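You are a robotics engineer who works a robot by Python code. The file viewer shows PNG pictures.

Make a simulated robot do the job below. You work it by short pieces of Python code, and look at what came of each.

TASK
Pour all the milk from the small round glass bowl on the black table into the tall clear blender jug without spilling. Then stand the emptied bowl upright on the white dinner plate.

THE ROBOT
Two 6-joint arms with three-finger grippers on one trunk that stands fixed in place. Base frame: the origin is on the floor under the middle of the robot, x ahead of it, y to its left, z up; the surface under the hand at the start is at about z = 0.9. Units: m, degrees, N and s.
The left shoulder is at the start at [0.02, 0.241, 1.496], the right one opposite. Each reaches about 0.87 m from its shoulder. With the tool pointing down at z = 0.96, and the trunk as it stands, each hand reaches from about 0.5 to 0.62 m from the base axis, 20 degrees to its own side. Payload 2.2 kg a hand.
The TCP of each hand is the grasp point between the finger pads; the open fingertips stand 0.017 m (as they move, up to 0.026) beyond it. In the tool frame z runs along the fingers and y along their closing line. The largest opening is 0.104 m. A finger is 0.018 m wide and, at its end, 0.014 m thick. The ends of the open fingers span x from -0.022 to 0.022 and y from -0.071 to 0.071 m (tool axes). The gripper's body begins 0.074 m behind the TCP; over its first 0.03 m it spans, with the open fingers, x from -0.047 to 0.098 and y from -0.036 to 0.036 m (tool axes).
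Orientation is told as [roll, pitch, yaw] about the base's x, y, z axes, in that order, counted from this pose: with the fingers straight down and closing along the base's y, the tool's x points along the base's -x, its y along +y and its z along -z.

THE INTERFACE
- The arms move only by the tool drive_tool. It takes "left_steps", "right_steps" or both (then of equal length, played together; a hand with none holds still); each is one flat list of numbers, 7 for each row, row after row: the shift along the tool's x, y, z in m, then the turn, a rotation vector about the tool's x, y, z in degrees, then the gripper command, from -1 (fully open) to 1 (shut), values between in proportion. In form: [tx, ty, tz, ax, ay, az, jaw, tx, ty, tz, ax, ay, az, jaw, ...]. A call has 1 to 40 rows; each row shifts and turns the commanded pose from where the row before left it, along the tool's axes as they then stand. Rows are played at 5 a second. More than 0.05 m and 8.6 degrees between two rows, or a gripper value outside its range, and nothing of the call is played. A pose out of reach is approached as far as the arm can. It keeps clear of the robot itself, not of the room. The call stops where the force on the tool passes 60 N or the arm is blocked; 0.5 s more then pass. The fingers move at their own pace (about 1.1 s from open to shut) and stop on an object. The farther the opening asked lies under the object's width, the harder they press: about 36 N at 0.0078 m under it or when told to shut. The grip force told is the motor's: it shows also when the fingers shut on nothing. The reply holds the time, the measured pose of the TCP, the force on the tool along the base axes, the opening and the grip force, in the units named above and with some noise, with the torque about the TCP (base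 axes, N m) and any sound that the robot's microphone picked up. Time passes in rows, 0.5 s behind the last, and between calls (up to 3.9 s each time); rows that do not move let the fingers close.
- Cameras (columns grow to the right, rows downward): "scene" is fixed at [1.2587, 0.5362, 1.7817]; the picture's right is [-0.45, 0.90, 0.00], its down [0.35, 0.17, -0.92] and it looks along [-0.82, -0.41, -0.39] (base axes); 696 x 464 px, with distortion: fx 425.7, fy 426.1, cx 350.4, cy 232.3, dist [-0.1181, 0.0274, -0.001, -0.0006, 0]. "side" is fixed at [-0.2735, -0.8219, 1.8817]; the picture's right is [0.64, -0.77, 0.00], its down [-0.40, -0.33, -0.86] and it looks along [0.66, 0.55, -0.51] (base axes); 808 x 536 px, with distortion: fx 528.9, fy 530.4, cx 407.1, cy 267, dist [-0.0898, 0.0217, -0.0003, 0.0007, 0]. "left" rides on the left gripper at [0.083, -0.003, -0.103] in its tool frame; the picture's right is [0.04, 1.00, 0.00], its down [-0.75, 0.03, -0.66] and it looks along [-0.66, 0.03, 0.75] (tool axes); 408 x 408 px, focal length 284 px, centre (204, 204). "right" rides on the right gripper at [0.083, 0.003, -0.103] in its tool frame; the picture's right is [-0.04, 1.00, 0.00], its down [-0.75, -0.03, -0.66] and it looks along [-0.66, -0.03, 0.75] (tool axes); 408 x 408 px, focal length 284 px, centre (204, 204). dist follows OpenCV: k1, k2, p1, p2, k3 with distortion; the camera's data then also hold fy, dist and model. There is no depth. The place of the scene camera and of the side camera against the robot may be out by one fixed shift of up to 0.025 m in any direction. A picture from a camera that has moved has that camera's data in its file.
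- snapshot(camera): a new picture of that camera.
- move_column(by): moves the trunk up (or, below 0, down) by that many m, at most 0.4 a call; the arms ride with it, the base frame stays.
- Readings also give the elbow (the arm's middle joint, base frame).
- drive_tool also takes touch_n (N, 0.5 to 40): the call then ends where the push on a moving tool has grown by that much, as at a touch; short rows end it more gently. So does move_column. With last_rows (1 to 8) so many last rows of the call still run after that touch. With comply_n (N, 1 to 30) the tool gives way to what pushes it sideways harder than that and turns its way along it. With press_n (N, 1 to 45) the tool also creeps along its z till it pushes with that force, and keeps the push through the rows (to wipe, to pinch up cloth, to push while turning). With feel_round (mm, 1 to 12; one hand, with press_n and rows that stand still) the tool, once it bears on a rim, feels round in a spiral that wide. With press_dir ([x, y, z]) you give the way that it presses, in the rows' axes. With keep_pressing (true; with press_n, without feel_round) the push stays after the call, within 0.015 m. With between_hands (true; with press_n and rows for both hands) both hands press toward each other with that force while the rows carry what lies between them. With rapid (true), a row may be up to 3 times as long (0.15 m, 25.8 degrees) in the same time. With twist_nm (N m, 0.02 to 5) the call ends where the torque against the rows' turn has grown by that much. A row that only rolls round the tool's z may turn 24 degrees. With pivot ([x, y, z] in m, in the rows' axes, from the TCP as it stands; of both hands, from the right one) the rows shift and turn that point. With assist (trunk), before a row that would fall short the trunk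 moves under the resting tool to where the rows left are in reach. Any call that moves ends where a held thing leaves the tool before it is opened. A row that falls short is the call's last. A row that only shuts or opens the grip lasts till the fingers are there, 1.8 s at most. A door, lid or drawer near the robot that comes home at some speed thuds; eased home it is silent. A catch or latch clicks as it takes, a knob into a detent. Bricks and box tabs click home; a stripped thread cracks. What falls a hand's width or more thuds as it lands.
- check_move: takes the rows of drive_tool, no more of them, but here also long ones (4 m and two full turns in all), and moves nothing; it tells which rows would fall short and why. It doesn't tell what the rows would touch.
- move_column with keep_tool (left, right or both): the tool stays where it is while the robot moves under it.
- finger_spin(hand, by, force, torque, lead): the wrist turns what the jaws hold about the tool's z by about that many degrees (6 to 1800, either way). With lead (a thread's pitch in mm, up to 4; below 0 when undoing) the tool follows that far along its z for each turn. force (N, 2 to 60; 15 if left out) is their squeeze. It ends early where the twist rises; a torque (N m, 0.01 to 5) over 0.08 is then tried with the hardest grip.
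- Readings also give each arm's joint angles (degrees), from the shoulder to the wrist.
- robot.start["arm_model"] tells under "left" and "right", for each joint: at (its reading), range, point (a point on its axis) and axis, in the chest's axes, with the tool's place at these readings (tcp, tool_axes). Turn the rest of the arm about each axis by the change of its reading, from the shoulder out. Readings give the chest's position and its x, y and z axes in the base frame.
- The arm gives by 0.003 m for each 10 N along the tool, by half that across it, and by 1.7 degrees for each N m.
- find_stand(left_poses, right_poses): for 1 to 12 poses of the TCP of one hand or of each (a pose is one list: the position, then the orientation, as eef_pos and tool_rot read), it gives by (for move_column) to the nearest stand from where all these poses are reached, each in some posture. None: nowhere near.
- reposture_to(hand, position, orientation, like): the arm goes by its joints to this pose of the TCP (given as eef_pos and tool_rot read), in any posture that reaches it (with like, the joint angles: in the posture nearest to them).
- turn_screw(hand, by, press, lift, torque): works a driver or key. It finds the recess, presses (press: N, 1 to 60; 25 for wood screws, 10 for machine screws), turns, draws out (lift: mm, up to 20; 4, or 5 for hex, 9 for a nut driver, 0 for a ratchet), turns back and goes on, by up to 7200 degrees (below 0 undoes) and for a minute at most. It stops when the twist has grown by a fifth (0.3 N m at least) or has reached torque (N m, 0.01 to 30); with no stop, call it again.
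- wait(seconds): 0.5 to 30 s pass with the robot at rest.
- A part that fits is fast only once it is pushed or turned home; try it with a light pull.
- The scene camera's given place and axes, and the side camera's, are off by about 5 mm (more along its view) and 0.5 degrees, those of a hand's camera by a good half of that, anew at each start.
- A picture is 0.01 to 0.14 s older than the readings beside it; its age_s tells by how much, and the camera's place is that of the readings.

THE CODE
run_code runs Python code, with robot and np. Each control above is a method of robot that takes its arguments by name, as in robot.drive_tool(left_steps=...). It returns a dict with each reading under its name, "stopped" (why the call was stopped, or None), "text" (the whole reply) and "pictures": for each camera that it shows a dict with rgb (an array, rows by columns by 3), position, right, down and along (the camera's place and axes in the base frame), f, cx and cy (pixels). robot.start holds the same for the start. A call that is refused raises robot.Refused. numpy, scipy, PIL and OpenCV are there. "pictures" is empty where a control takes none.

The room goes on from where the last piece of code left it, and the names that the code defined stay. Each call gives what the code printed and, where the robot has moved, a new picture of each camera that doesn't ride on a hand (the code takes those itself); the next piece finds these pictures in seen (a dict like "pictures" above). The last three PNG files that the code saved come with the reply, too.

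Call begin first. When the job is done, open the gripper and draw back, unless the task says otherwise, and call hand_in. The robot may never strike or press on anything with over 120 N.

Request:
begin()

```text
The code runs in /workdir/runs/start0.
time_s: 0.0
left_eef_pos: [0.3557, 0.585, 1.62]
left_tool_rot: [0.0, -0.1, 0.0]
left_force: [0.2, 0.0, 0.2]
left_ft_torque: [0.0, 0.05, 0.01]
left_finger_gap: 0.1041
left_grasp_force: 0.0
left_joint angles: [-4.1, 136.2, 0.0, 66.5, 135.0, -102.7, -16.5]
left_elbow: [0.07, 0.4771, 1.7417]
right_eef_pos: [0.3417, -0.4519, 1.6195]
right_tool_rot: [-0.1, 0.0, 0.0]
right_force: [-0.1, -0.3, 1.0]
right_ft_torque: [0.0, -0.01, -0.01]
right_finger_gap: 0.1039
right_grasp_force: 0.0
right_joint angles: [4.8, 145.7, 0.0, 90.0, 145.7, -94.8, 0.0]
right_elbow: [0.0264, -0.4369, 1.7799]
trunk travel left (down, up): [-0.688, 0.053]
chest position: [-0.0007, -0.0006, 1.4967]
chest axes: [[1.0, -0.0002, -0.0009], [0.0002, 1.0, -0.0001], [0.0009, 0.0001, 1.0]]
at 0 s; pictures: scene, side
```

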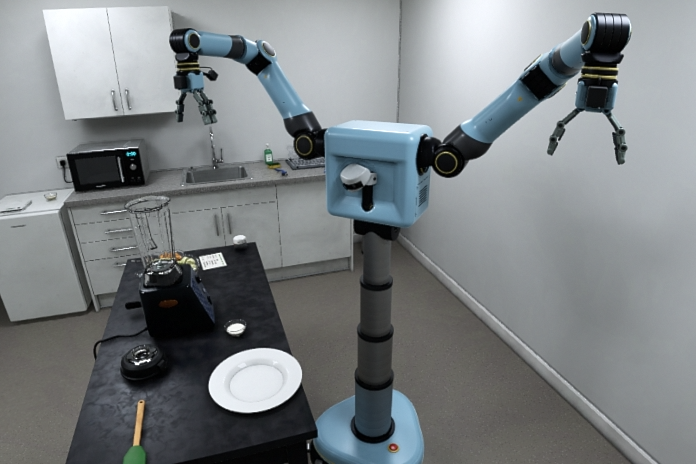

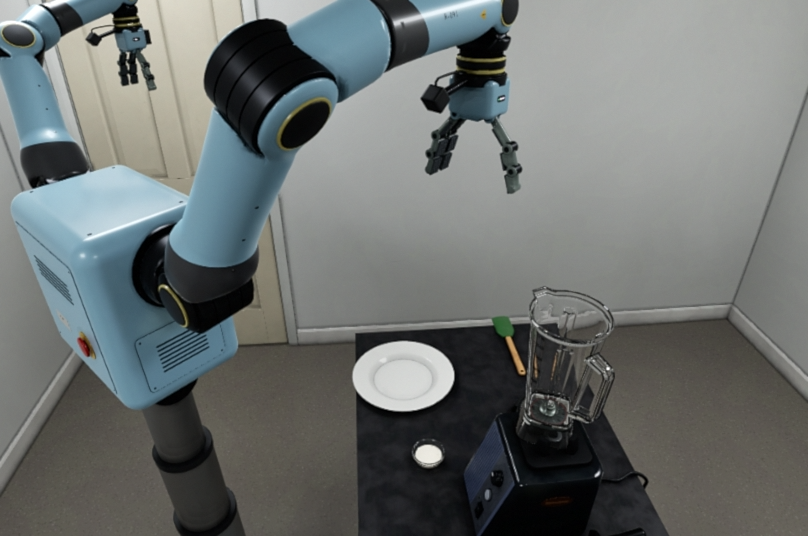

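```python
import json, cv2
from PIL import Image
s=robot.start
for k,v in s.items():
    if k not in('pictures',): print(k, v)
for k,p in s['pictures'].items():
    print(k,{a:b for a,b in p.items() if a!='rgb'})
def crop(p,box,sc,name):
    im=Image.fromarray(p['rgb'] if isinstance(p,dict) else p).crop(box)
    im=im.resize((int(im.width*sc),int(im.height*sc)),Image.LANCZOS); im.save(name)
crop(s['pictures']['scene'],(60,180,340,464),3.5,'a.png')
crop(s['pictures']['side'],(340,270,680,536),3,'b.png')
```

```text
stopped None
text time_s: 0.0
left_eef_pos: [0.3557, 0.585, 1.62]
left_tool_rot: [0.0, -0.1, 0.0]
left_force: [0.2, 0.0, 0.2]
left_ft_torque: [0.0, 0.05, 0.01]
left_finger_gap: 0.1041
left_grasp_force: 0.0
left_joint angles: [-4.1, 136.2, 0.0, 66.5, 135.0, -102.7, -16.5]
left_elbow: [0.07, 0.4771, 1.7417]
right_eef_pos: [0.3417, -0.4519, 1.6195]
right_tool_rot: [-0.1, 0.0, 0.0]
right_force: [-0.1, -0.3, 1.0]
right_ft_torque: [0.0, -0.01, -0.01]
right_finger_gap: 0.1039
right_grasp_force: 0.0
right_joint angles: [4.8, 145.7, 0.0, 90.0, 145.7, -94.8, 0.0]
right_elbow: [0.0264, -0.4369, 1.7799]
trunk travel left (down, up): [-0.688, 0.053]
chest position: [-0.0007, -0.0006, 1.4967]
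chest axes: [[1.0, -0.0002, -0.0009], [0.0002, 1.0, -0.0001], [0.0009, 0.0001, 1.0]]
time_s 0.0
left_eef_pos [0.3557, 0.585, 1.62]
left_tool_rot [0.0, -0.1, 0.0]
left_force [0.2, 0.0, 0.2]
left_ft_torque [0.0, 0.05, 0.01]
left_finger_gap 0.1041
left_grasp_force 0.0
left_joint angles [-4.1, 136.2, 0.0, 66.5, 135.0, -102.7, -16.5]
left_elbow [0.07, 0.4771, 1.7417]
right_eef_pos [0.3417, -0.4519, 1.6195]
right_tool_rot [-0.1, 0.0, 0.0]
right_force [-0.1, -0.3, 1.0]
right_ft_torque [0.0, -0.01, -0.01]
right_finger_gap 0.1039
right_grasp_force 0.0
right_joint angles [4.8, 145.7, 0.0, 90.0, 145.7, -94.8, 0.0]
right_elbow [0.0264, -0.4369, 1.7799]
trunk travel left (down, up) [-0.688, 0.053]
chest position [-0.0007, -0.0006, 1.4967]
chest axes [[1.0, -0.0002, -0.0009], [0.0002, 1.0, -0.0001], [0.0009, 0.0001, 1.0]]
arm_model {'left': {'at': [-4.06, 136.18, 0.0, 66.49, 135.04, -102.75, -16.52], 'range': [[-66.0, 170.0], [-23.0, 147.0], [0.0, 0.0], [2.0, 144.0], [-164.0, 164.0], [-115.0, 115.0], [-172.0, 172.0]], 'point': [[0.0197, 0.1701, 0.0003], [0.0197, 0.2411, 0.0003], [0.0249, 0.3124, 0.0744], [0.0675, 0.4787, 0.2451], [0.1516, 0.526, 0.2886], [0.353, 0.5855, 0.3365], [0.3531, 0.5854, 0.2815]], 'axis': [[0.0, -1.0, -0.0001], [0.9975, 0.0, -0.0706], [0.0, 0.0, 0.0], [-0.0489, 0.7215, -0.6907], [-0.935, -0.2762, -0.2224], [0.2827, -0.9592, 0.0025], [-0.0024, 0.0019, 1.0]], 'slides': [False, False, False, False, False, False, False], 'tcp': [0.3535, 0.5851, 0.1243], 'tool_axes': [[-1.0, 0.0016, -0.0024], [0.0016, 1.0, -0.0019], [0.0024, -0.0019, -1.0]]}, 'right': {'at': [4.82, 145.72, 0.0, 90.01, 145.72, -94.78, -0.03], 'range': [[-66.0, 170.0], [-23.0, 147.0], [0.0, 0.0], [2.0, 144.0], [-164.0, 164.0], [-115.0, 115.0], [-172.0, 172.0]], 'point': [[0.0197, -0.1703, 0.0002], [0.0197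, -0.2413, 0.0002], [0.0125, -0.2993, 0.085], [0.0261, -0.4346, 0.2853], [0.125, -0.4518, 0.3189], [0.3396, -0.4518, 0.3371], [0.3397, -0.4517, 0.2821]], 'axis': [[0.0, -1.0, -0.0001], [-0.9964, 0.0, -0.0842], [0.0, 0.0, 0.0], [-0.0474, 0.8262, 0.5613], [0.9965, 0.0, 0.0842], [0.0001, -1.0, -0.0002], [0.0008, 0.0002, -1.0]], 'slides': [False, False, False, False, False, False, False], 'tcp': [0.3398, -0.4517, 0.1249], 'tool_axes': [[-1.0, -0.0005, -0.0008], [-0.0005, 1.0, 0.0002], [0.0008, 0.0002, -1.0]]}}
scene {'position': array([1.2587, 0.5362, 1.7817]), 'right': array([-0.4457,  0.8952,  0.    ]), 'down': array([ 0.3515,  0.175 , -0.9197]), 'along': array([-0.8233, -0.4099, -0.3926]), 'f': 425.7, 'cx': 350.4, 'cy': 232.3, 'fy': 426.1, 'dist': array([-0.1181,  0.0274, -0.001 , -0.0006,  0.    ]), 'model': 'radial', 'age_s': 0.03}
right {'position': array([ 0.2576, -0.449 ,  1.7246]), 'right': array([ 4.040e-02,  9.992e-01, -8.000e-04]), 'down': array([ 0.7546, -0.03  ,  0.6555]), 'along': array([ 0.655 , -0.0271, -0.7552]), 'f': 283.7, 'cx': 204.0, 'cy': 204.0, 'age_s': 0.026}
left {'position': array([0.272 , 0.5832, 1.7213]), 'right': array([-0.0382,  0.9993, -0.0029]), 'down': array([0.753 , 0.0307, 0.6573]), 'along': array([ 0.6569,  0.0229, -0.7536]), 'f': 283.7, 'cx': 204.0, 'cy': 204.0, 'age_s': 0.021}
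side {'position': array([-0.2735, -0.8219,  1.8817]), 'right': array([ 0.6391, -0.7691,  0.    ]), 'down': array([-0.395 , -0.3282, -0.8581]), 'along': array([ 0.66  ,  0.5484, -0.5135]), 'f': 528.9, 'cx': 407.1, 'cy': 267.0, 'fy': 530.4, 'dist': array([-0.0898,  0.0217, -0.0003,  0.0007,  0.    ]), 'model': 'radial', 'age_s': 0.026}
at 0 s; pictures: a.png, b.png
```

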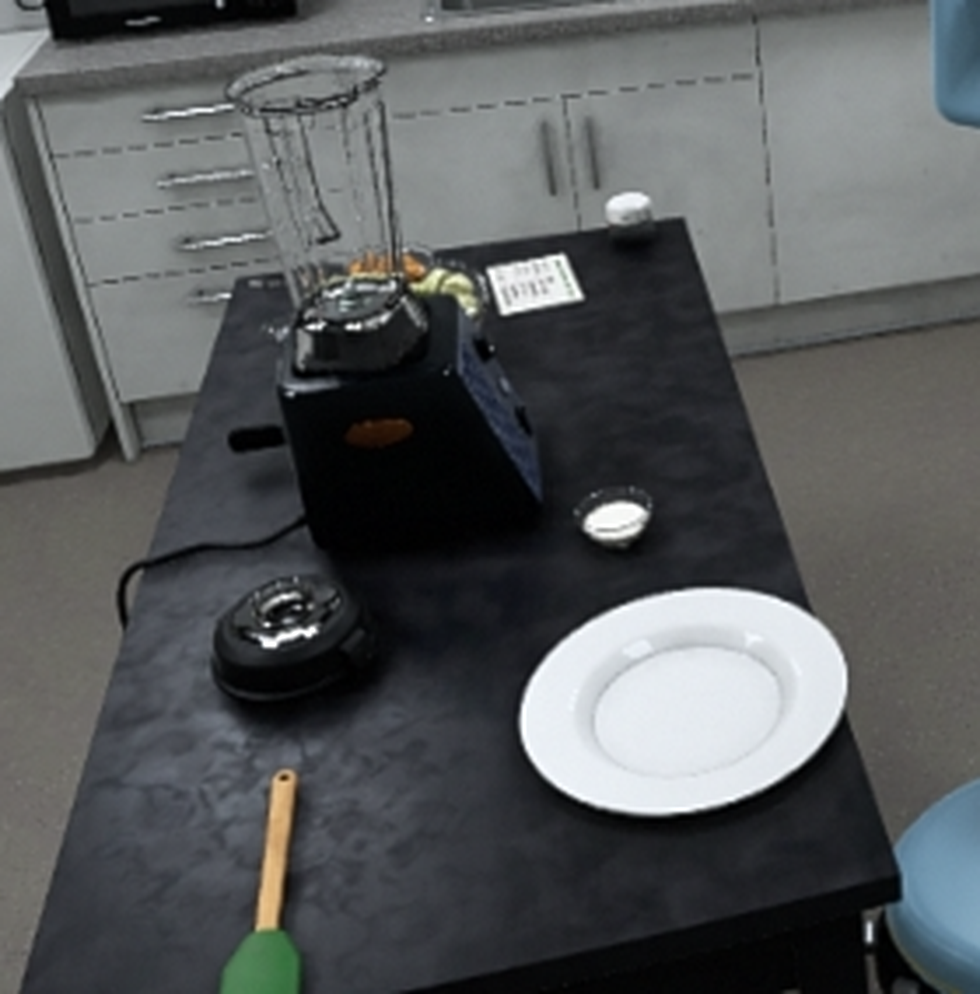

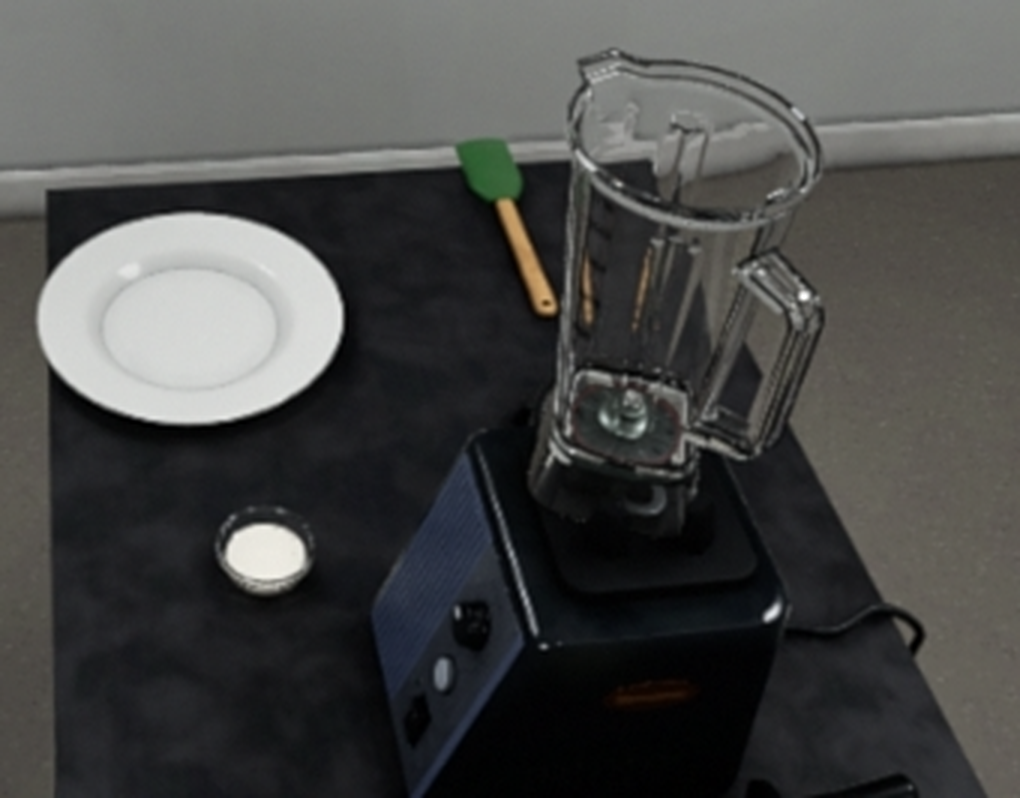

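```python
from scipy.spatial.transform import Rotation as Rot
from scipy.optimize import least_squares
np.set_printoptions(precision=4,suppress=True)
def Kmat(p): return np.array([[p['f'],0,p['cx']],[0,p.get('fy',p['f']),p['cy']],[0,0,1.]])
def Rc(p): return np.stack([p['right'],p['down'],p['along']],1)
def ray(p,uv):
    d=np.array(p.get('dist',np.zeros(5)),float)
    n=cv2.undistortPoints(np.array([[uv]],float),Kmat(p),d)[0,0]
    v=Rc(p)@np.array([n[0],n[1],1]); return np.array(p['position']),v/np.linalg.norm(v)
def proj(p,X):
    X=np.atleast_2d(X).astype(float)
    c=(X-p['position'])@Rc(p)
    d=np.array(p.get('dist',np.zeros(5)),float)
    return cv2.projectPoints(c,np.zeros(3),np.zeros(3),Kmat(p),d)[0][:,0]
def tri(*obs):
    A=np.zeros((3,3));b=np.zeros(3);rs=[]
    for p,uv in obs:
        o,v=ray(p,uv);M=np.eye(3)-np.outer(v,v);A+=M;b+=M@o;rs.append((o,M))
    X=np.linalg.solve(A,b); return X,[np.linalg.norm(M@(X-o)) for o,M in rs]
def onz(p,uv,z):
    o,v=ray(p,uv); return o+v*(z-o[2])/v[2]
P0=s['pictures'];sc=P0['scene'];sd=P0['side']
A=lambda x,y:(x/3.5+60-.5,y/3.5+180-.5)
B=lambda x,y:(x/3+340-.5,y/3+270-.5)
print('bowl rim',tri((sc,A(614,511)),(sd,B(265,544))))
print('milk',tri((sc,A(615,521)),(sd,B(265,550))))
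print('plate',tri((sc,A(688,710)),(sd,B(190,327))))
print('jug top',tri((sc,A(306,85)),(sd,B(695,145))))
print('spat hole',tri((sc,A(285,778)),(sd,B(546,303))))
print('corner',tri((sc,A(897,877)),(sd,B(47,190))))
crop(P0['left'],(0,0,408,408),2,'a.png')
crop(P0['right'],(0,0,408,408),2,'b.png')
```

```text
bowl rim (array([ 0.3673, -0.3488,  0.9268]), [np.float64(0.0007667475773464056), np.float64(0.0007667475773465039)])
milk (array([ 0.3695, -0.3473,  0.9168]), [np.float64(0.0008288112910311553), np.float64(0.0008288112910311015)])
plate (array([ 0.5332, -0.1347,  0.8997]), [np.float64(0.0015237029444540155), np.float64(0.001523702944453921)])
jug top (array([ 0.4474, -0.5783,  1.3567]), [np.float64(0.0018965621781476172), np.float64(0.0018965621781477824)])
spat hole (array([ 0.7563, -0.3677,  0.9054]), [np.float64(0.0028037480788145885), np.float64(0.0028037480788146952)])
corner (array([0.5989, 0.1076, 0.8938]), [np.float64(0.0005654449568580414), np.float64(0.0005654449568581347)])
at 0 s; pictures: a.png, b.png
```

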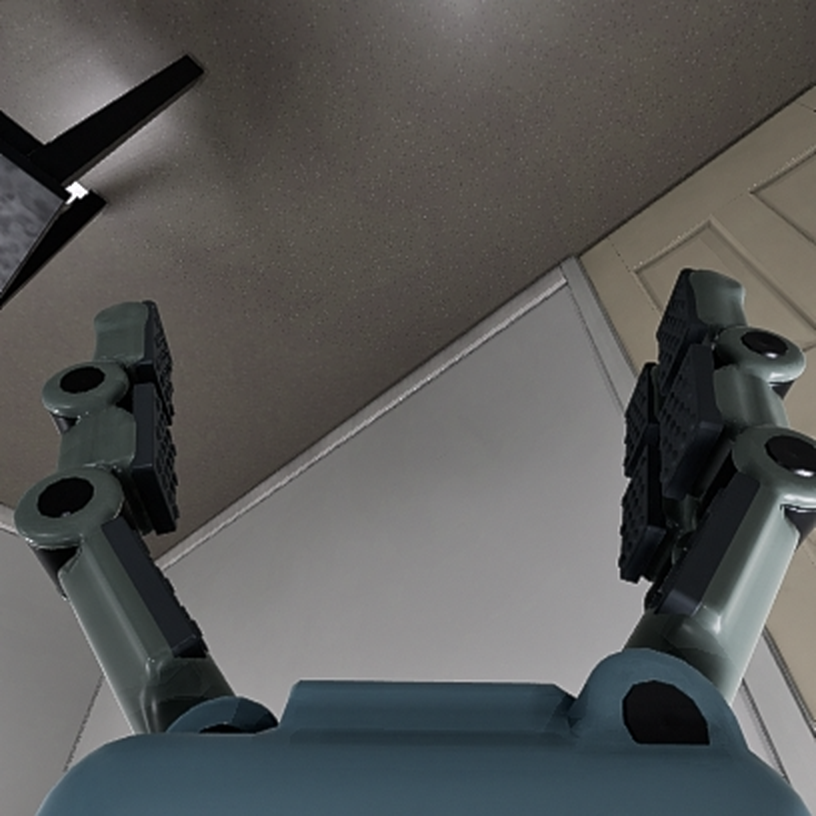

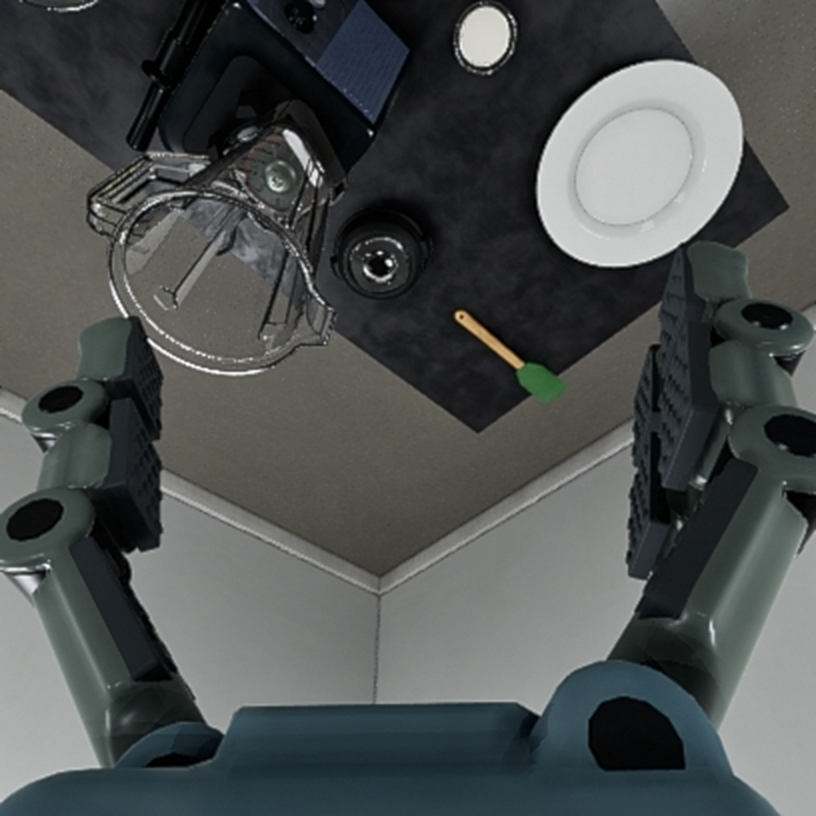

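```python
AM=s['arm_model']
R0=np.diag([-1.,1,-1])
def rpy2R(rpy): return Rot.from_euler('xyz',rpy,degrees=True).as_matrix()@R0
def R2rpy(R): return Rot.from_matrix(R@R0.T).as_euler('xyz',degrees=True)
def rod(a,t):
    K=np.array([[0,-a[2],a[1]],[a[2],0,-a[0]],[-a[1],a[0],0]]);return np.eye(3)+np.sin(t)*K+(1-np.cos(t))*K@K
def fk(h,q,cz=1.4967,full=False):
    m=AM[h];R=np.eye(3);t=np.zeros(3);pts=[]
    for i in range(7):
        p=np.array(m['point'][i]);pts.append(R@p+t)
        if i==2: continue
        a=np.array(m['axis'][i]);a=a/np.linalg.norm(a)
        Ri=rod(a,np.radians(q[i]-m['at'][i]))
        t=t+R@(p-Ri@p);R=R@Ri
    c=np.array([0,0,cz])
    X=R@np.array(m['tcp'])+t+c;Rt=R@np.array(m['tool_axes']).T
    if full: return X,Rt,np.array(pts)+c
    return X,Rt
IDX=[0,1,3,4,5,6]
def ik(h,X,R,q0,cz=1.4967):
    rg=np.array(AM[h]['range'])[IDX]
    def f(v):
        q=np.zeros(7);q[IDX]=v;x,r=fk(h,q,cz)
        return np.r_[(x-X),0.2*Rot.from_matrix(r@R.T).as_rotvec()]
    v0=np.clip(np.array(q0,float)[IDX],rg[:,0]+.01,rg[:,1]-.01)
    r=least_squares(f,v0,bounds=(rg[:,0],rg[:,1]),x_scale=50,max_nfev=40)
    q=np.zeros(7);q[IDX]=r.x;return q,np.linalg.norm(r.fun)
print(fk('right',s['right_joint angles'],full=True))
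# table edges
for nm,uv in [('c1',A(897,877)),('c2',A(684,217)),('c3',A(236,279))]: print(nm,onz(sc,uv,0.894))
for nm,uv in [('bl front L',B(372,612)),('edge',B(55,790)),('c4',B(652,160))]: print(nm,onz(sd,uv,0.90))
print('bl front', onz(sc,A(541,500),0.91),onz(sc,A(318,545),0.91))
pr=P0['right']
print('bowl',tri((sc,A(614,511)),(sd,B(265,544)),(pr,(485/2,37/2))))
def draw(p,curves,box=None,scale=3,name='a.png'):
    im=p['rgb'];H,W=im.shape[:2]
    if box is None: box=(0,0,W,H)
    im=np.array(Image.fromarray(im).crop(box).resize((int((box[2]-box[0])*scale),int((box[3]-box[1])*scale)),Image.BICUBIC))
    for c in curves:
        uv=(proj(p,c)+.5-np.array(box[:2]))*scale-.5
        for u in uv:
            if np.all(np.abs(u)<5000): cv2.circle(im,(int(round(u[0])),int(round(u[1]))),1,(255,0,0),-1)
    if name: Image.fromarray(im).save(name)
    return im
def circ(c,r,n=36):
    t=np.linspace(0,2*np.pi,n,endpoint=False);return np.array(c)+r*np.stack([np.cos(t),np.sin(t),0*t],1)
cv=[circ([0.3673,-0.3488,0.927],0.038),circ([0.4474,-0.5783,1.3567],0.072),circ([0.533,-0.135,0.915],0.13)]
draw(sd,cv,(340,270,680,536),3,'a.png');draw(pr,cv,(0,0,408,220),3,'b.png');draw(sc,cv,(60,180,340,464),3.5,'c.png')
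```

```text
(array([ 0.3398, -0.4518,  1.6215]), array([[-1.    ,  0.0001,  0.0002],
       [ 0.0001,  1.    ,  0.0002],
       [-0.0002,  0.0002, -1.    ]]), array([[ 0.0197, -0.1703,  1.4969],
       [ 0.0197, -0.2413,  1.4969],
       [ 0.0125, -0.2993,  1.5817],
       [ 0.0262, -0.4347,  1.7819],
       [ 0.1251, -0.4519,  1.8155],
       [ 0.3397, -0.4519,  1.8337],
       [ 0.3398, -0.4518,  1.7787]]))
c1 [0.5986 0.1081 0.894 ]
c2 [-0.2798 -0.7718  0.894 ]
c3 [ 0.1639 -1.1962  0.894 ]
bl front L [ 0.3863 -0.4355  0.9   ]
edge [ 0.1342 -0.3552  0.9   ]
c4 [ 1.0262 -0.3442  0.9   ]
bl front [ 0.3695 -0.4438  0.91  ] [ 0.532  -0.5852  0.91  ]
bowl (array([ 0.3673, -0.3542,  0.9261]), [np.float64(0.004992522088365963), np.float64(0.0047053170093155836), np.float64(0.008843247853977306)])
at 0 s; pictures: a.png, b.png, c.png
```

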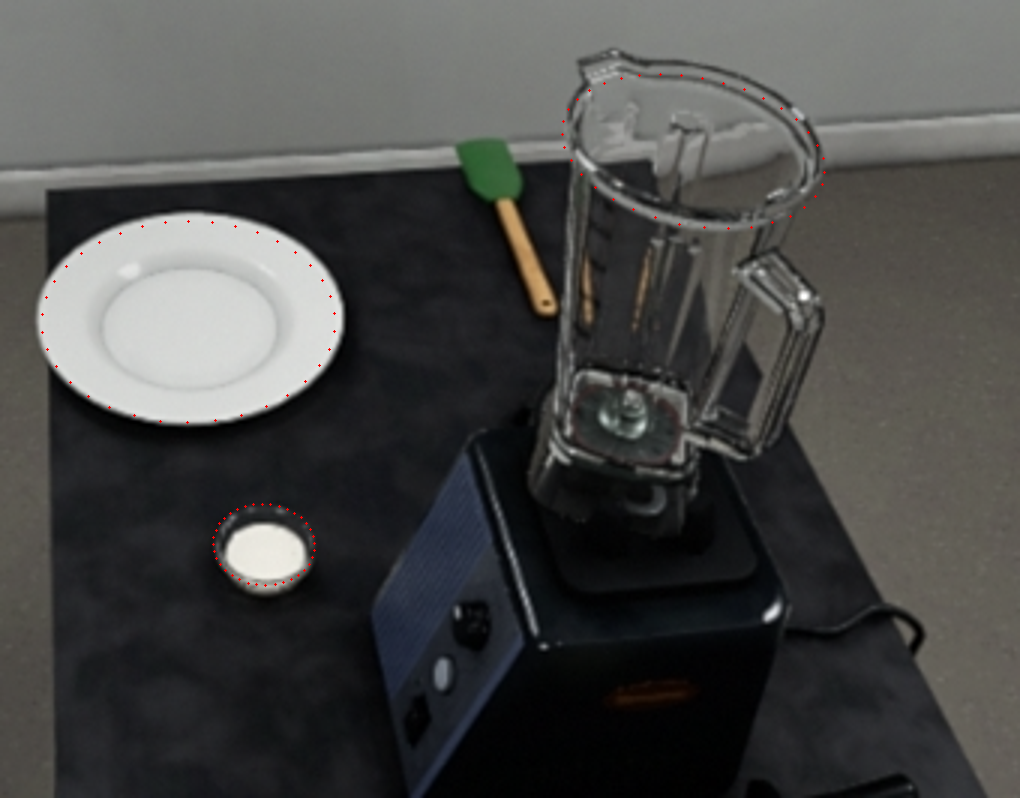

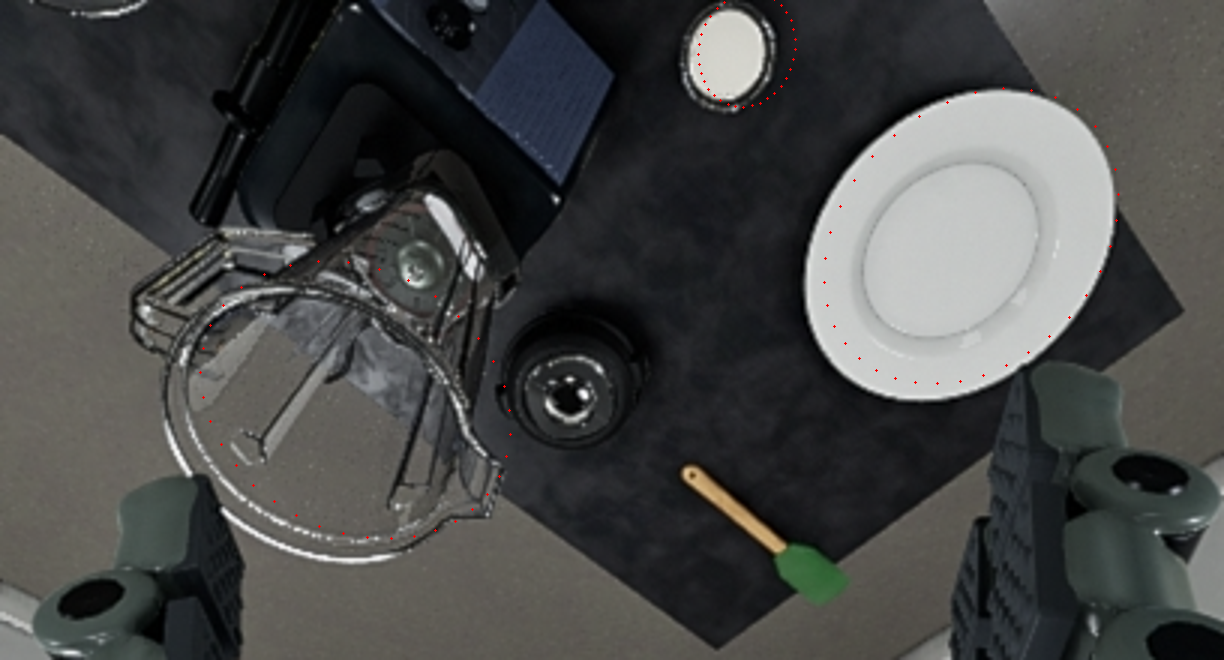

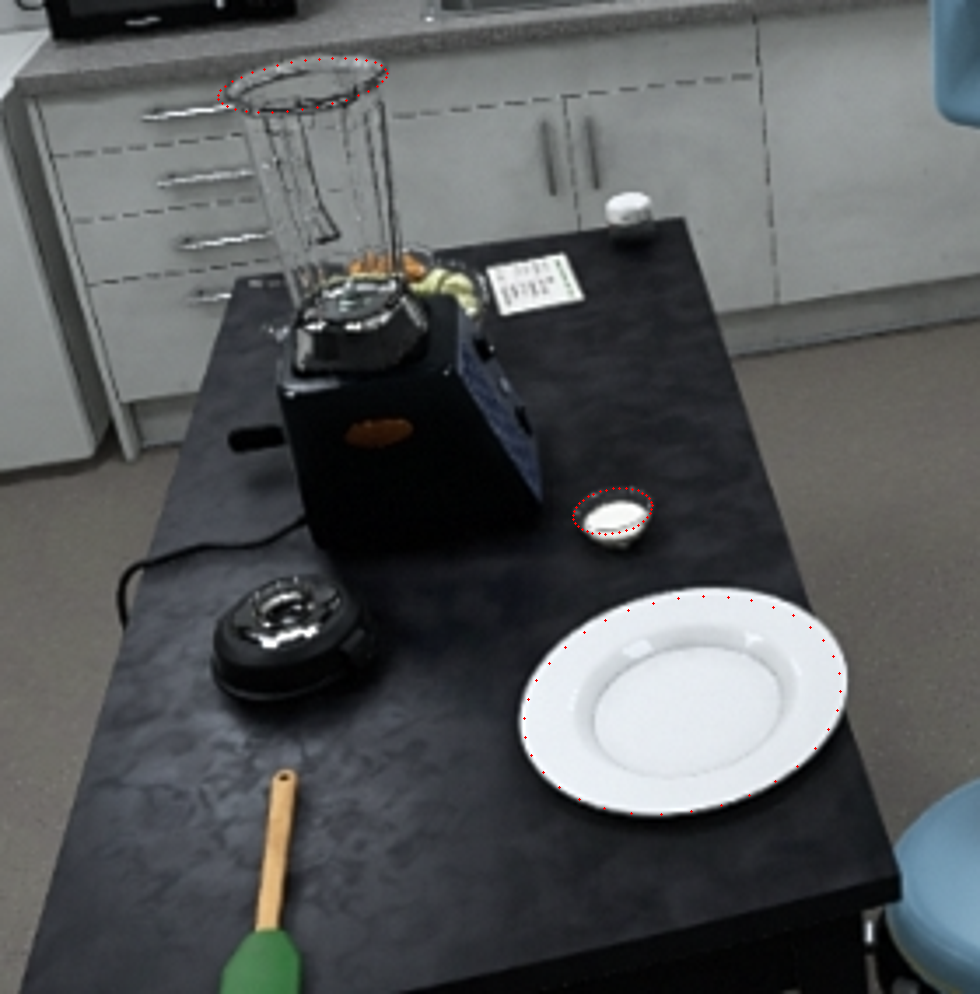

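```python
def Rtool(psi,p,top=1):
    psi,p=np.radians([psi,p])
    z=np.array([np.cos(p)*np.cos(psi),np.cos(p)*np.sin(psi),-np.sin(p)])
    x=top*np.array([np.sin(p)*np.cos(psi),np.sin(p)*np.sin(psi),np.cos(p)])
    return np.stack([x,np.cross(z,x),z],1)
rng=np.random.default_rng(0)
def allik(h,X,R,cz,n=8):
    rg=np.array(AM[h]['range']);out=[]
    for i in range(n):
        q0=rng.uniform(rg[:,0],rg[:,1]+1e-9)
        q,e=ik(h,X,R,q0,cz)
        if e<1e-3 and not any(np.abs(q-o).max()<3 for o in out): out.append(q)
    return out
import time
t=time.time()
J=np.array([0.450,-0.592,1.36])
np.set_printoptions(precision=3,suppress=True,linewidth=160)
for psi in range(-180,180,30):
    for p in (40,95,150):
        sol=allik('right',J+[0,0,0.07],Rtool(psi,p,1),1.545,6)
        print(psi,p,[np.round(q[IDX]).astype(int).tolist() for q in sol])
print(time.time()-t)
```

```text
-180 40 []
-180 95 [[-24, 126, 79, 131, -68, -10]]
-180 150 []
-150 40 []
-150 95 [[-26, 127, 76, -46, 69, 137], [-26, 127, 76, 134, -69, -43]]
-150 150 []
-120 40 []
-120 95 [[-28, 128, 73, -42, 71, 105], [-28, 128, 73, 138, -71, -75]]
-120 150 [[34, 69, 56, -64, 101, 103], [34, 69, 56, 116, -101, -77]]
-90 40 []
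-90 95 [[-31, 130, 70, 141, -74, -107]]
-90 150 []
-60 40 [[22, 62, 115, 21, -107, -118], [-15, 118, 115, -125, 70, 107], [22, 62, 115, -159, 107, 62]]
-60 95 [[-33, 131, 68, 142, -76, -138], [-34, 131, 68, -38, 76, 42]]
-60 150 []
-30 40 []
-30 95 [[-35, 133, 68, -38, 76, 13]]
-30 150 []
0 40 []
0 95 [[-34, 134, 69, -41, 76, -15]]
0 150 []
30 40 []
30 95 [[-33, 133, 72, -44, 74, -43]]
30 150 []
60 40 [[38, 68, 60, -75, 105, -73], [-31, 112, 60, -5, 79, -102]]
60 95 [[-31, 133, 75, -47, 72, -70], [-31, 133, 75, 133, -72, 110]]
60 150 []
90 40 []
90 95 [[-28, 131, 78, 130, -69, 82], [-28, 131, 78, -50, 69, -98]]
90 150 [[-38, 147, 102, -102, 74, -44], [-38, 147, 102, 78, -74, 136]]
120 40 []
120 95 [[-26, 129, 80, 128, -68, 53]]
120 150 [[16, 62, 119, 10, -102, 65], [-19, 118, 119, 42, -75, 116]]
150 40 []
150 95 [[-25, 127, 80, 128, -67, 22]]
150 150 []
25.000877618789673
at 0 s; pictures: none, as the robot has not moved
```

```python
def fkJ(h,q,cz):
    m=AM[h];R=np.eye(3);t=np.zeros(3);ps=[];ax=[]
    for i in IDX:
        p=np.array(m['point'][i]);a=np.array(m['axis'][i]);a=a/np.linalg.norm(a)
        ps.append(R@p+t);ax.append(R@a)
        Ri=rod(a,np.radians(q[i]-m['at'][i]));t=t+R@(p-Ri@p);R=R@Ri
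    X=R@np.array(m['tcp'])+t;Rt=R@np.array(m['tool_axes']).T
    ps=np.array(ps);ax=np.array(ax)
    Jm=np.vstack([np.cross(ax,X-ps).T,0.2*ax.T])
    return X+[0,0,cz],Rt,Jm
def ik2(h,X,R,q0,cz,it=30):
    q=np.array(q0,float)
    for k in range(it):
        x,r,Jm=fkJ(h,q,cz)
        e=np.r_[X-x,0.2*cv2.Rodrigues(R@r.T)[0][:,0]]
        if np.linalg.norm(e)<1e-4: break
        d=np.linalg.solve(Jm.T@Jm+1e-5*np.eye(6),Jm.T@e)
        d*=min(1,0.4/np.abs(d).max());q[IDX]+=np.degrees(d)
    return q,np.linalg.norm(e)
def margin(h,q):
    rg=np.array(AM[h]['range'])[IDX];v=q[IDX];return np.minimum(v-rg[:,0],rg[:,1]-v).min()
def Q(v): q=np.zeros(7);q[IDX]=v;return q
def pourpose(psi,p0,th,top,lip,r=0.038):
    u=np.array([np.cos(np.radians(psi)),np.sin(np.radians(psi)),0]);t=np.radians(th)
    return lip-r*(u*np.cos(t)-np.array([0,0,1])*np.sin(t)),Rtool(psi,p0+th,top)
t=time.time()
for cz in (1.545,1.45):
  print('cz',cz)
  for psi in list(range(-130,-40,10))+list(range(40,140,10)):
    q0,e=ik2('right',*pourpose(psi,40,50,1,J+[0,0,.045]),Q([-30,130,72,-44,72,-psi-15]),cz)
    res={}
    for rr in (range(50,-21,-10),range(50,131,10)):
        q=q0
        for th in rr:
            q,e=ik2('right',*pourpose(psi,40,th,1,J+[0,0,.045]),q,cz)
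            res[th+40]=int(margin('right',q)) if e<1e-3 else -99
    print(psi,' '.join('%d:%d'%(k,res[k]) for k in sorted(res)))
print(time.time()-t)
```

```text
cz 1.545
-130 20:-14 30:-12 40:-10 50:-7 60:-2 70:1 80:7 90:12 100:19 110:25 120:32 130:40 140:41 150:-99 160:-99 170:35
-120 20:-14 30:-12 40:-9 50:-6 60:-2 70:2 80:8 90:13 100:18 110:23 120:28 130:32 140:33 150:28 160:18 170:4
-110 20:-14 30:-12 40:-8 50:-4 60:0 70:4 80:9 90:14 100:18 110:21 120:24 130:26 140:20 150:7 160:-12 170:-99
-100 20:-12 30:-10 40:-6 50:-2 60:2 70:6 80:10 90:14 100:17 110:19 120:21 130:17 140:2 150:-99 160:-99 170:-99
-90 20:-9 30:-6 40:-2 50:1 60:5 70:9 80:13 90:15 100:17 110:17 120:18 130:6 140:-99 150:-99 160:-99 170:-99
-80 20:-4 30:0 40:3 50:7 60:10 70:13 80:15 90:16 100:16 110:16 120:14 130:-99 140:-99 150:-99 160:-99 170:-99
-70 20:5 30:9 40:12 50:15 60:17 70:18 80:18 90:17 100:15 110:14 120:9 130:-99 140:-99 150:-99 160:-99 170:-99
-60 20:13 30:18 40:22 50:27 60:26 70:23 80:20 90:18 100:15 110:12 120:4 130:-99 140:-99 150:-99 160:-99 170:-99
-50 20:-99 30:-99 40:-99 50:-99 60:32 70:30 80:24 90:18 100:14 110:11 120:0 130:-99 140:-99 150:-99 160:-99 170:-99
40 20:-99 30:-99 40:-99 50:-99 60:-99 70:39 80:29 90:20 100:13 110:7 120:1 130:-2 140:-6 150:-9 160:-12 170:-13
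50 20:37 30:-99 40:-99 50:39 60:41 70:34 80:27 90:20 100:13 110:7 120:2 130:-2 140:-6 150:-9 160:-12 170:-14
60 20:1 30:16 40:27 50:35 60:32 70:29 80:24 90:19 100:14 110:8 120:3 130:-1 140:-5 150:-9 160:-12 170:-14
70 20:-99 30:-21 40:5 50:18 60:26 70:25 80:22 90:18 100:14 110:10 120:5 130:0 140:-4 150:-8 160:-11 170:-14
80 20:-99 30:-99 40:-99 50:0 60:15 70:21 80:20 90:18 100:15 110:11 120:7 130:2 140:-1 150:-5 160:-9 170:-12
90 20:-99 30:-99 40:-99 50:-99 60:2 70:18 80:18 90:17 100:15 110:13 120:10 130:6 140:2 150:-2 160:-6 170:-9
100 20:-99 30:-99 40:-99 50:-99 60:-99 70:12 80:16 90:16 100:16 110:15 120:13 130:11 140:8 150:4 160:0 170:-3
110 20:-99 30:-99 40:-99 50:-99 60:-99 70:5 80:14 90:15 100:17 110:17 120:18 130:17 140:16 150:13 160:9 170:5
120 20:-99 30:-99 40:-99 50:-99 60:-99 70:0 80:12 90:15 100:17 110:20 120:23 130:26 140:28 150:22 160:15 170:7
130 20:-99 30:-99 40:-99 50:-99 60:-99 70:-99 80:11 90:14 100:18 110:23 120:29 130:33 140:25 150:-99 160:-99 170:-99
cz 1.45
-130 20:-14 30:-12 40:-10 50:-8 60:-4 70:-1 80:3 90:8 100:13 110:18 120:24 130:30 140:35 150:35 160:32 170:-99
-120 20:-14 30:-12 40:-10 50:-7 60:-4 70:0 80:4 90:8 100:12 110:17 120:21 130:25 140:25 150:22 160:18 170:13
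-110 20:-14 30:-12 40:-9 50:-6 60:-2 70:1 80:5 90:8 100:12 110:15 120:18 130:17 140:11 150:3 160:-7 170:-99
-100 20:-12 30:-10 40:-7 50:-4 60:0 70:2 80:6 90:9 100:12 110:14 120:15 130:5 140:-99 150:-99 160:-99 170:-99
-90 20:-9 30:-6 40:-4 50:0 60:2 70:5 80:7 90:10 100:11 110:12 120:7 130:-99 140:-99 150:-99 160:-99 170:-99
-80 20:-2 30:0 40:1 50:4 60:6 70:8 80:9 90:10 100:11 110:11 120:-1 130:-99 140:-99 150:-99 160:-99 170:-99
-70 20:7 30:8 40:10 50:11 60:11 70:11 80:11 90:11 100:10 110:10 120:-99 130:-99 140:-99 150:-99 160:-99 170:-99
-60 20:16 30:19 40:23 50:20 60:18 70:15 80:13 90:12 100:10 110:8 120:-99 130:-99 140:-99 150:-99 160:-99 170:-99
-50 20:-99 30:-99 40:21 50:28 60:26 70:20 80:16 90:12 100:9 110:6 120:-99 130:-99 140:-99 150:-99 160:-99 170:-99
40 20:-99 30:-99 40:-99 50:-99 60:35 70:28 80:21 90:14 100:8 110:3 120:0 130:-4 140:-7 150:-10 160:-12 170:-13
50 20:-99 30:-99 40:32 50:33 60:31 70:25 80:19 90:14 100:8 110:4 120:0 130:-4 140:-7 150:-10 160:-12 170:-14
60 20:16 30:20 40:23 50:25 60:26 70:22 80:18 90:13 100:9 110:4 120:0 130:-3 140:-7 150:-10 160:-12 170:-14
70 20:-99 30:-99 40:6 50:13 60:19 70:19 80:16 90:13 100:9 110:5 120:1 130:-2 140:-5 150:-9 160:-11 170:-13
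80 20:-99 30:-99 40:-99 50:-99 60:8 70:16 80:14 90:12 100:9 110:6 120:3 130:0 140:-3 150:-7 160:-9 170:-12
90 20:-99 30:-99 40:-99 50:-99 60:-99 70:11 80:13 90:11 100:10 110:8 120:5 130:2 140:0 150:-3 160:-6 170:-8
100 20:-99 30:-99 40:-99 50:-99 60:-99 70:2 80:11 90:11 100:10 110:9 120:8 130:6 140:4 150:1 160:0 170:-2
110 20:-99 30:-99 40:-99 50:-99 60:-99 70:-99 80:9 90:10 100:11 110:11 120:11 130:11 140:11 150:10 160:9 170:7
120 20:-99 30:-99 40:-99 50:-99 60:-99 70:-99 80:8 90:10 100:11 110:13 120:15 130:17 140:20 150:22 160:20 170:13
130 20:-99 30:-99 40:-99 50:-99 60:-99 70:-99 80:7 90:9 100:12 110:15 120:19 130:25 140:29 150:22 160:-99 170:-99
2.959404468536377
at 0 s; pictures: none, as the robot has not moved
```

```python
Bw=np.array([0.370,-0.363,0.932])
X1,R1=pourpose(-62,40,0,1,J+[0,0,.06])
q1,e=ik2('right',X1,R1,Q([-15,118,115,55,-70,-73]),1.545);print(q1,e,X1)
for cz in (1.545,1.45,1.35):
  for psi in (-62,-45,-30):
    q=q1.copy();print('cz',cz,'psi',psi)
    wps=[(X1,-62,1.545),(np.r_[Bw[:2],X1[2]],-62,1.545),(np.r_[Bw[:2],1.2],psi,cz),(np.r_[Bw[:2],1.05],psi,cz),(Bw,psi,cz),(np.array([0.535,-0.148,0.94]),psi,cz)]
    for a,b in zip(wps[:-1],wps[1:]):
        mm=999;em=0
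        for f in np.linspace(0,1,8):
            X=a[0]*(1-f)+b[0]*f;c=a[2]*(1-f)+b[2]*f
            q,e=ik2('right',X,Rtool(a[1]*(1-f)+b[1]*f,40),q,c);mm=min(mm,margin('right',q));em=max(em,e)
        pts=fk('right',q,c,True)[2]
        print('  ',b[0],np.round(q[IDX]),round(mm),round(em,4),'elb',pts[3],'wr',pts[5])
```

```text
[-17.347 122.563   0.    121.028  56.131 -72.234 -63.628] 8.954222536870915e-05 [ 0.432 -0.558  1.42 ]
cz 1.545 psi -62
   [ 0.37  -0.363  1.42 ] [-22. 191. 142.  82. -36. -19.] -44 0.0001 elb [ 0.172 -0.175  1.847] wr [ 0.294 -0.219  1.556]
   [ 0.37  -0.363  1.2  ] [-67. 187. 128.  57. -55.  19.] -44 0.0001 elb [ 0.345 -0.198  1.65 ] wr [ 0.294 -0.219  1.336]
   [ 0.37  -0.363  1.05 ] [-93. 184. 105.  55. -59.  19.] -40 0.0 elb [ 0.36  -0.216  1.498] wr [ 0.294 -0.219  1.186]
   [ 0.37  -0.363  0.932] [-113.  183.   78.   58.  -56.   11.] -47 0.0 elb [ 0.324 -0.224  1.385] wr [ 0.294 -0.219  1.068]
   [ 0.535 -0.148  0.94 ] [-126.  200.   21.  100.  -62.  -42.] -62 0.0311 elb [ 0.262 -0.125  1.33 ] wr [ 0.445 -0.02   1.091]
cz 1.545 psi -45
   [ 0.37  -0.363  1.42 ] [-22. 191. 142.  82. -36. -19.] -44 0.0001 elb [ 0.172 -0.175  1.847] wr [ 0.294 -0.219  1.556]
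   [ 0.37  -0.363  1.2  ] [-69. 177. 134.  35. -69.  16.] -44 0.0001 elb [ 0.351 -0.257  1.64 ] wr [ 0.255 -0.248  1.336]
   [ 0.37  -0.363  1.05 ] [-95. 179. 110.  34. -69.  18.] -32 0.0 elb [ 0.359 -0.25   1.487] wr [ 0.255 -0.248  1.186]
   [ 0.37  -0.363  0.932] [-114.  179.   84.   36.  -63.   14.] -48 0.0 elb [ 0.322 -0.247  1.38 ] wr [ 0.255 -0.248  1.068]
   [ 0.535 -0.148  0.94 ] [-123.  199.   32.   82.  -52.  -36.] -57 0.0001 elb [ 0.274 -0.127  1.343] wr [ 0.42  -0.033  1.076]
cz 1.545 psi -30
   [ 0.37  -0.363  1.42 ] [-22. 191. 142.  82. -36. -19.] -44 0.0001 elb [ 0.172 -0.175  1.847] wr [ 0.294 -0.219  1.556]
   [ 0.37  -0.363  1.2  ] [-70. 162. 137.  14. -79.   1.] -44 0.0001 elb [ 0.337 -0.347  1.629] wr [ 0.229 -0.282  1.336]
   [ 0.37  -0.363  1.05 ] [-96. 171. 113.  15. -77.  11.] -30 0.0 elb [ 0.353 -0.297  1.479] wr [ 0.229 -0.282  1.186]
   [ 0.37  -0.363  0.932] [-115.  174.   87.   18.  -69.   12.] -49 0.0 elb [ 0.317 -0.277  1.374] wr [ 0.229 -0.282  1.068]
   [ 0.535 -0.148  0.94 ] [-117.  198.   50.   60.  -47.  -22.] -51 0.0001 elb [ 0.298 -0.137  1.372] wr [ 0.394 -0.067  1.076]
cz 1.45 psi -62
   [ 0.37  -0.363  1.42 ] [-22. 191. 142.  82. -36. -19.] -44 0.0001 elb [ 0.172 -0.175  1.847] wr [ 0.294 -0.219  1.556]
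   [ 0.37  -0.363  1.2  ] [-48. 190. 137.  62. -47.  11.] -44 0.0001 elb [ 0.293 -0.184  1.653] wr [ 0.294 -0.219  1.336]
   [ 0.37  -0.363  1.05 ] [-77. 186. 120.  56. -57.  20.] -43 0.0 elb [ 0.359 -0.205  1.498] wr [ 0.294 -0.219  1.186]
   [ 0.37  -0.363  0.932] [-97. 184. 100.  56. -59.  18.] -39 0.0 elb [ 0.356 -0.218  1.38 ] wr [ 0.294 -0.219  1.068]
   [ 0.535 -0.148  0.94 ] [-104.  205.   50.  104.  -58.  -32.] -58 0.0001 elb [ 0.315 -0.098  1.344] wr [ 0.459 -0.005  1.076]
cz 1.45 psi -45
   [ 0.37  -0.363  1.42 ] [-22. 191. 142.  82. -36. -19.] -44 0.0001 elb [ 0.172 -0.175  1.847] wr [ 0.294 -0.219  1.556]
   [ 0.37  -0.363  1.2  ] [-49. 176. 144.  38. -62.   8.] -44 0.0001 elb [ 0.299 -0.264  1.651] wr [ 0.255 -0.248  1.336]
   [ 0.37  -0.363  1.05 ] [-79. 178. 126.  34. -70.  18.] -31 0.0 elb [ 0.362 -0.254  1.486] wr [ 0.255 -0.248  1.186]
   [ 0.37  -0.363  0.932] [-98. 179. 105.  34. -68.  18.] -32 0.0 elb [ 0.355 -0.249  1.371] wr [ 0.255 -0.248  1.068]
   [ 0.535 -0.148  0.94 ] [-99. 205.  66.  83. -50. -21.] -58 0.0001 elb [ 0.323 -0.098  1.373] wr [ 0.42  -0.033  1.076]
cz 1.45 psi -30
   [ 0.37  -0.363  1.42 ] [-22. 191. 142.  82. -36. -19.] -44 0.0001 elb [ 0.172 -0.175  1.847] wr [ 0.294 -0.219  1.556]
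   [ 0.37  -0.363  1.2  ] [-48. 154. 148.  19. -73. -13.] -44 0.0001 elb [ 0.27  -0.394  1.631] wr [ 0.229 -0.282  1.336]
   [ 0.37  -0.363  1.05 ] [-80. 166. 129.  14. -79.   6.] -19 0.0 elb [ 0.353 -0.324  1.476] wr [ 0.229 -0.282  1.186]
   [ 0.37  -0.363  0.932] [-100.  172.  108.   16.  -76.   11.] -34 0.0 elb [ 0.349 -0.292  1.363] wr [ 0.229 -0.282  1.068]
   [ 0.535 -0.148  0.94 ] [-96. 203.  76.  60. -48. -11.] -56 0.0001 elb [ 0.331 -0.108  1.386] wr [ 0.394 -0.067  1.076]
cz 1.35 psi -62
   [ 0.37  -0.363  1.42 ] [-22. 191. 142.  82. -36. -19.] -44 0.0001 elb [ 0.172 -0.175  1.847] wr [ 0.294 -0.219  1.556]
   [ 0.37  -0.363  1.2  ] [-27. 191. 142.  76. -37. -11.] -44 0.0001 elb [ 0.199 -0.176  1.637] wr [ 0.294 -0.219  1.336]
   [ 0.37  -0.363  1.05 ] [-58. 188. 133.  58. -51.  16.] -44 0.0 elb [ 0.325 -0.191  1.502] wr [ 0.294 -0.219  1.186]
   [ 0.37  -0.363  0.932] [-80. 186. 118.  55. -58.  20.] -41 0.0 elb [ 0.361 -0.208  1.379] wr [ 0.294 -0.219  1.068]
   [ 0.535 -0.148  0.94 ] [-83. 210.  72. 112. -52. -31.] -63 0.0001 elb [ 0.317 -0.068  1.354] wr [ 0.459 -0.005  1.076]
cz 1.35 psi -45
   [ 0.37  -0.363  1.42 ] [-22. 191. 142.  82. -36. -19.] -44 0.0001 elb [ 0.172 -0.175  1.847] wr [ 0.294 -0.219  1.556]
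   [ 0.37  -0.363  1.2  ] [-25. 176. 149.  49. -49.  -9.] -44 0.0001 elb [ 0.192 -0.268  1.648] wr [ 0.255 -0.248  1.336]
   [ 0.37  -0.363  1.05 ] [-60. 177. 139.  36. -66.  13.] -30 0.0 elb [ 0.332 -0.26   1.495] wr [ 0.255 -0.248  1.186]
   [ 0.37  -0.363  0.932] [-82. 178. 123.  34. -70.  18.] -31 0.0 elb [ 0.364 -0.253  1.368] wr [ 0.255 -0.248  1.068]
   [ 0.535 -0.148  0.94 ] [-79. 211.  85.  89. -43. -18.] -64 0.0001 elb [ 0.314 -0.063  1.375] wr [ 0.42  -0.033  1.076]
cz 1.35 psi -30
   [ 0.37  -0.363  1.42 ] [-22. 191. 142.  82. -36. -19.] -44 0.0001 elb [ 0.172 -0.175  1.847] wr [ 0.294 -0.219  1.556]
   [ 0.37  -0.363  1.2  ] [-21. 147. 153.  36. -62. -34.] -44 0.0001 elb [ 0.151 -0.428  1.608] wr [ 0.229 -0.282  1.336]
   [ 0.37  -0.363  1.05 ] [-60. 158. 143.  15. -77.  -5.] -11 0.0001 elb [ 0.312 -0.368  1.481] wr [ 0.229 -0.282  1.186]
   [ 0.37  -0.363  0.932] [-83. 167. 126.  14. -79.   7.] -20 0.0 elb [ 0.355 -0.318  1.358] wr [ 0.229 -0.282  1.068]
   [ 0.535 -0.148  0.94 ] [-77. 210.  94.  63. -41.  -5.] -63 0.0001 elb [ 0.317 -0.071  1.385] wr [ 0.394 -0.067  1.076]
at 0 s; pictures: none, as the robot has not moved
```

```python
def upik(X,R,cz,seeds):
    best=None
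    for sd_ in seeds:
        q,e=ik2('right',X,R,Q(sd_),cz,60)
        q=(q+180)%360-180
        if e<1e-3 and q[1]>90 and q[3]>0:
            alt=q.copy();alt[4]+=180;alt[5]*=-1;alt[6]+=180;alt=(alt+180)%360-180
            return q,alt
    return None
for psi in (15,30,45,60):
  for cz in (1.2,1.25,1.3,1.35,1.4):
    r=upik(Bw,Rtool(psi,40),cz,[[-50,125,110,0,60,-100],[-40,120,120,-50,70,-50],[-60,135,100,50,-60,100]])
    if r is None: print(psi,cz,None);continue
    pts=fk('right',r[0],cz,True)[2]
    print(psi,cz,np.round(r[0][IDX]),np.round(r[1][IDX])[3:],'elb',pts[3],'wr',pts[5])
print('lower branch')
for psi in (-60,-45,-30,0,30):
  for cz in (1.35,1.45,1.545):
    print(psi,cz,[np.round(q[IDX]).astype(int).tolist() for q in allik('right',Bw,Rtool(psi,40),cz,5)])
```

```text
15 1.2 None
15 1.25 None
15 1.3 [-59. 106. 128. -35. -37. -57.] [145.  37. 123.] elb [ 0.119 -0.57   1.324] wr [ 0.213 -0.405  1.068]
15 1.35 [-77. 128. 121. -45. -55. -31.] [135.  55. 149.] elb [ 0.23  -0.513  1.367] wr [ 0.213 -0.405  1.068]
15 1.4 [-89. 139. 113. -44. -64. -21.] [136.  64. 159.] elb [ 0.279 -0.466  1.374] wr [ 0.213 -0.405  1.068]
30 1.2 None
30 1.25 None
30 1.3 None
30 1.35 [-73. 121. 115. 113.  40. 153.] [-67. -40. -27.] elb [ 0.196 -0.537  1.371] wr [ 0.229 -0.444  1.068]
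30 1.4 [-87. 133. 107. 116.  53. 161.] [-64. -53. -19.] elb [ 0.257 -0.491  1.382] wr [ 0.229 -0.444  1.068]
45 1.2 None
45 1.25 None
45 1.3 [ -46.   92.  115.  -15.    8. -104.] [165.  -8.  76.] elb [ 0.05  -0.584  1.287] wr [ 0.255 -0.478  1.068]
45 1.35 [-72. 120. 108.  84.  33. 171.] [-96. -33.  -9.] elb [ 0.192 -0.539  1.374] wr [ 0.255 -0.478  1.068]
45 1.4 [-86. 132. 100.  94.  47. 170.] [-86. -47. -10.] elb [ 0.25  -0.497  1.386] wr [ 0.255 -0.478  1.068]
60 1.2 None
60 1.25 None
60 1.3 [ -56.  110.  107.   26.   26. -145.] [-154.  -26.   35.] elb [ 0.134 -0.564  1.34 ] wr [ 0.289 -0.504  1.068]
60 1.35 [ -73.  124.  100.   59.   37. -172.] [-121.  -37.    8.] elb [ 0.212 -0.526  1.376] wr [ 0.289 -0.504  1.068]
60 1.4 [ -86.  133.   92.   73.   48. -179.] [-107.  -48.    1.] elb [ 0.257 -0.491  1.385] wr [ 0.289 -0.504  1.068]
lower branch
-60 1.35 [[-12, -5, 119, -47, -77, -124], [-12, -5, 119, 133, 77, 56]]
-60 1.45 [[-13, -4, 101, 130, 66, 71]]
-60 1.545 [[-8, -2, 79, -57, -55, -93], [-8, -3, 79, 123, 55, 87]]
-45 1.35 [[-18, 2, 123, -34, -70, -132], [-18, 2, 123, 146, 70, 48]]
-45 1.45 [[-18, 1, 105, 140, 55, 60], [-18, 1, 105, -40, -55, -120]]
-45 1.545 [[-14, 1, 84, 129, 43, 76], [-14, 1, 84, -51, -43, -104]]
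-30 1.35 [[-23, 13, 126, 160, 63, 42], [-23, 13, 126, -20, -63, -138]]
-30 1.45 []
-30 1.545 [[-18, 6, 87, -40, -31, -118], [-18, 6, 87, 140, 31, 62]]
0 1.35 [[-32, 41, 125, 8, -42, -146]]
0 1.45 [[-27, 26, 107, 11, -29, -165]]
0 1.545 [[-21, 18, 85, -157, 15, -5]]
30 1.35 [[-33, 59, 115, -116, 22, -18]]
30 1.45 [[-24, 38, 98, -105, 31, -52], [-24, 38, 98, 76, -31, 128]]
30 1.545 [[-16, 27, 76, -91, 33, -81], [-16, 27, 76, 89, -33, 99]]
at 0 s; pictures: none, as the robot has not moved
```

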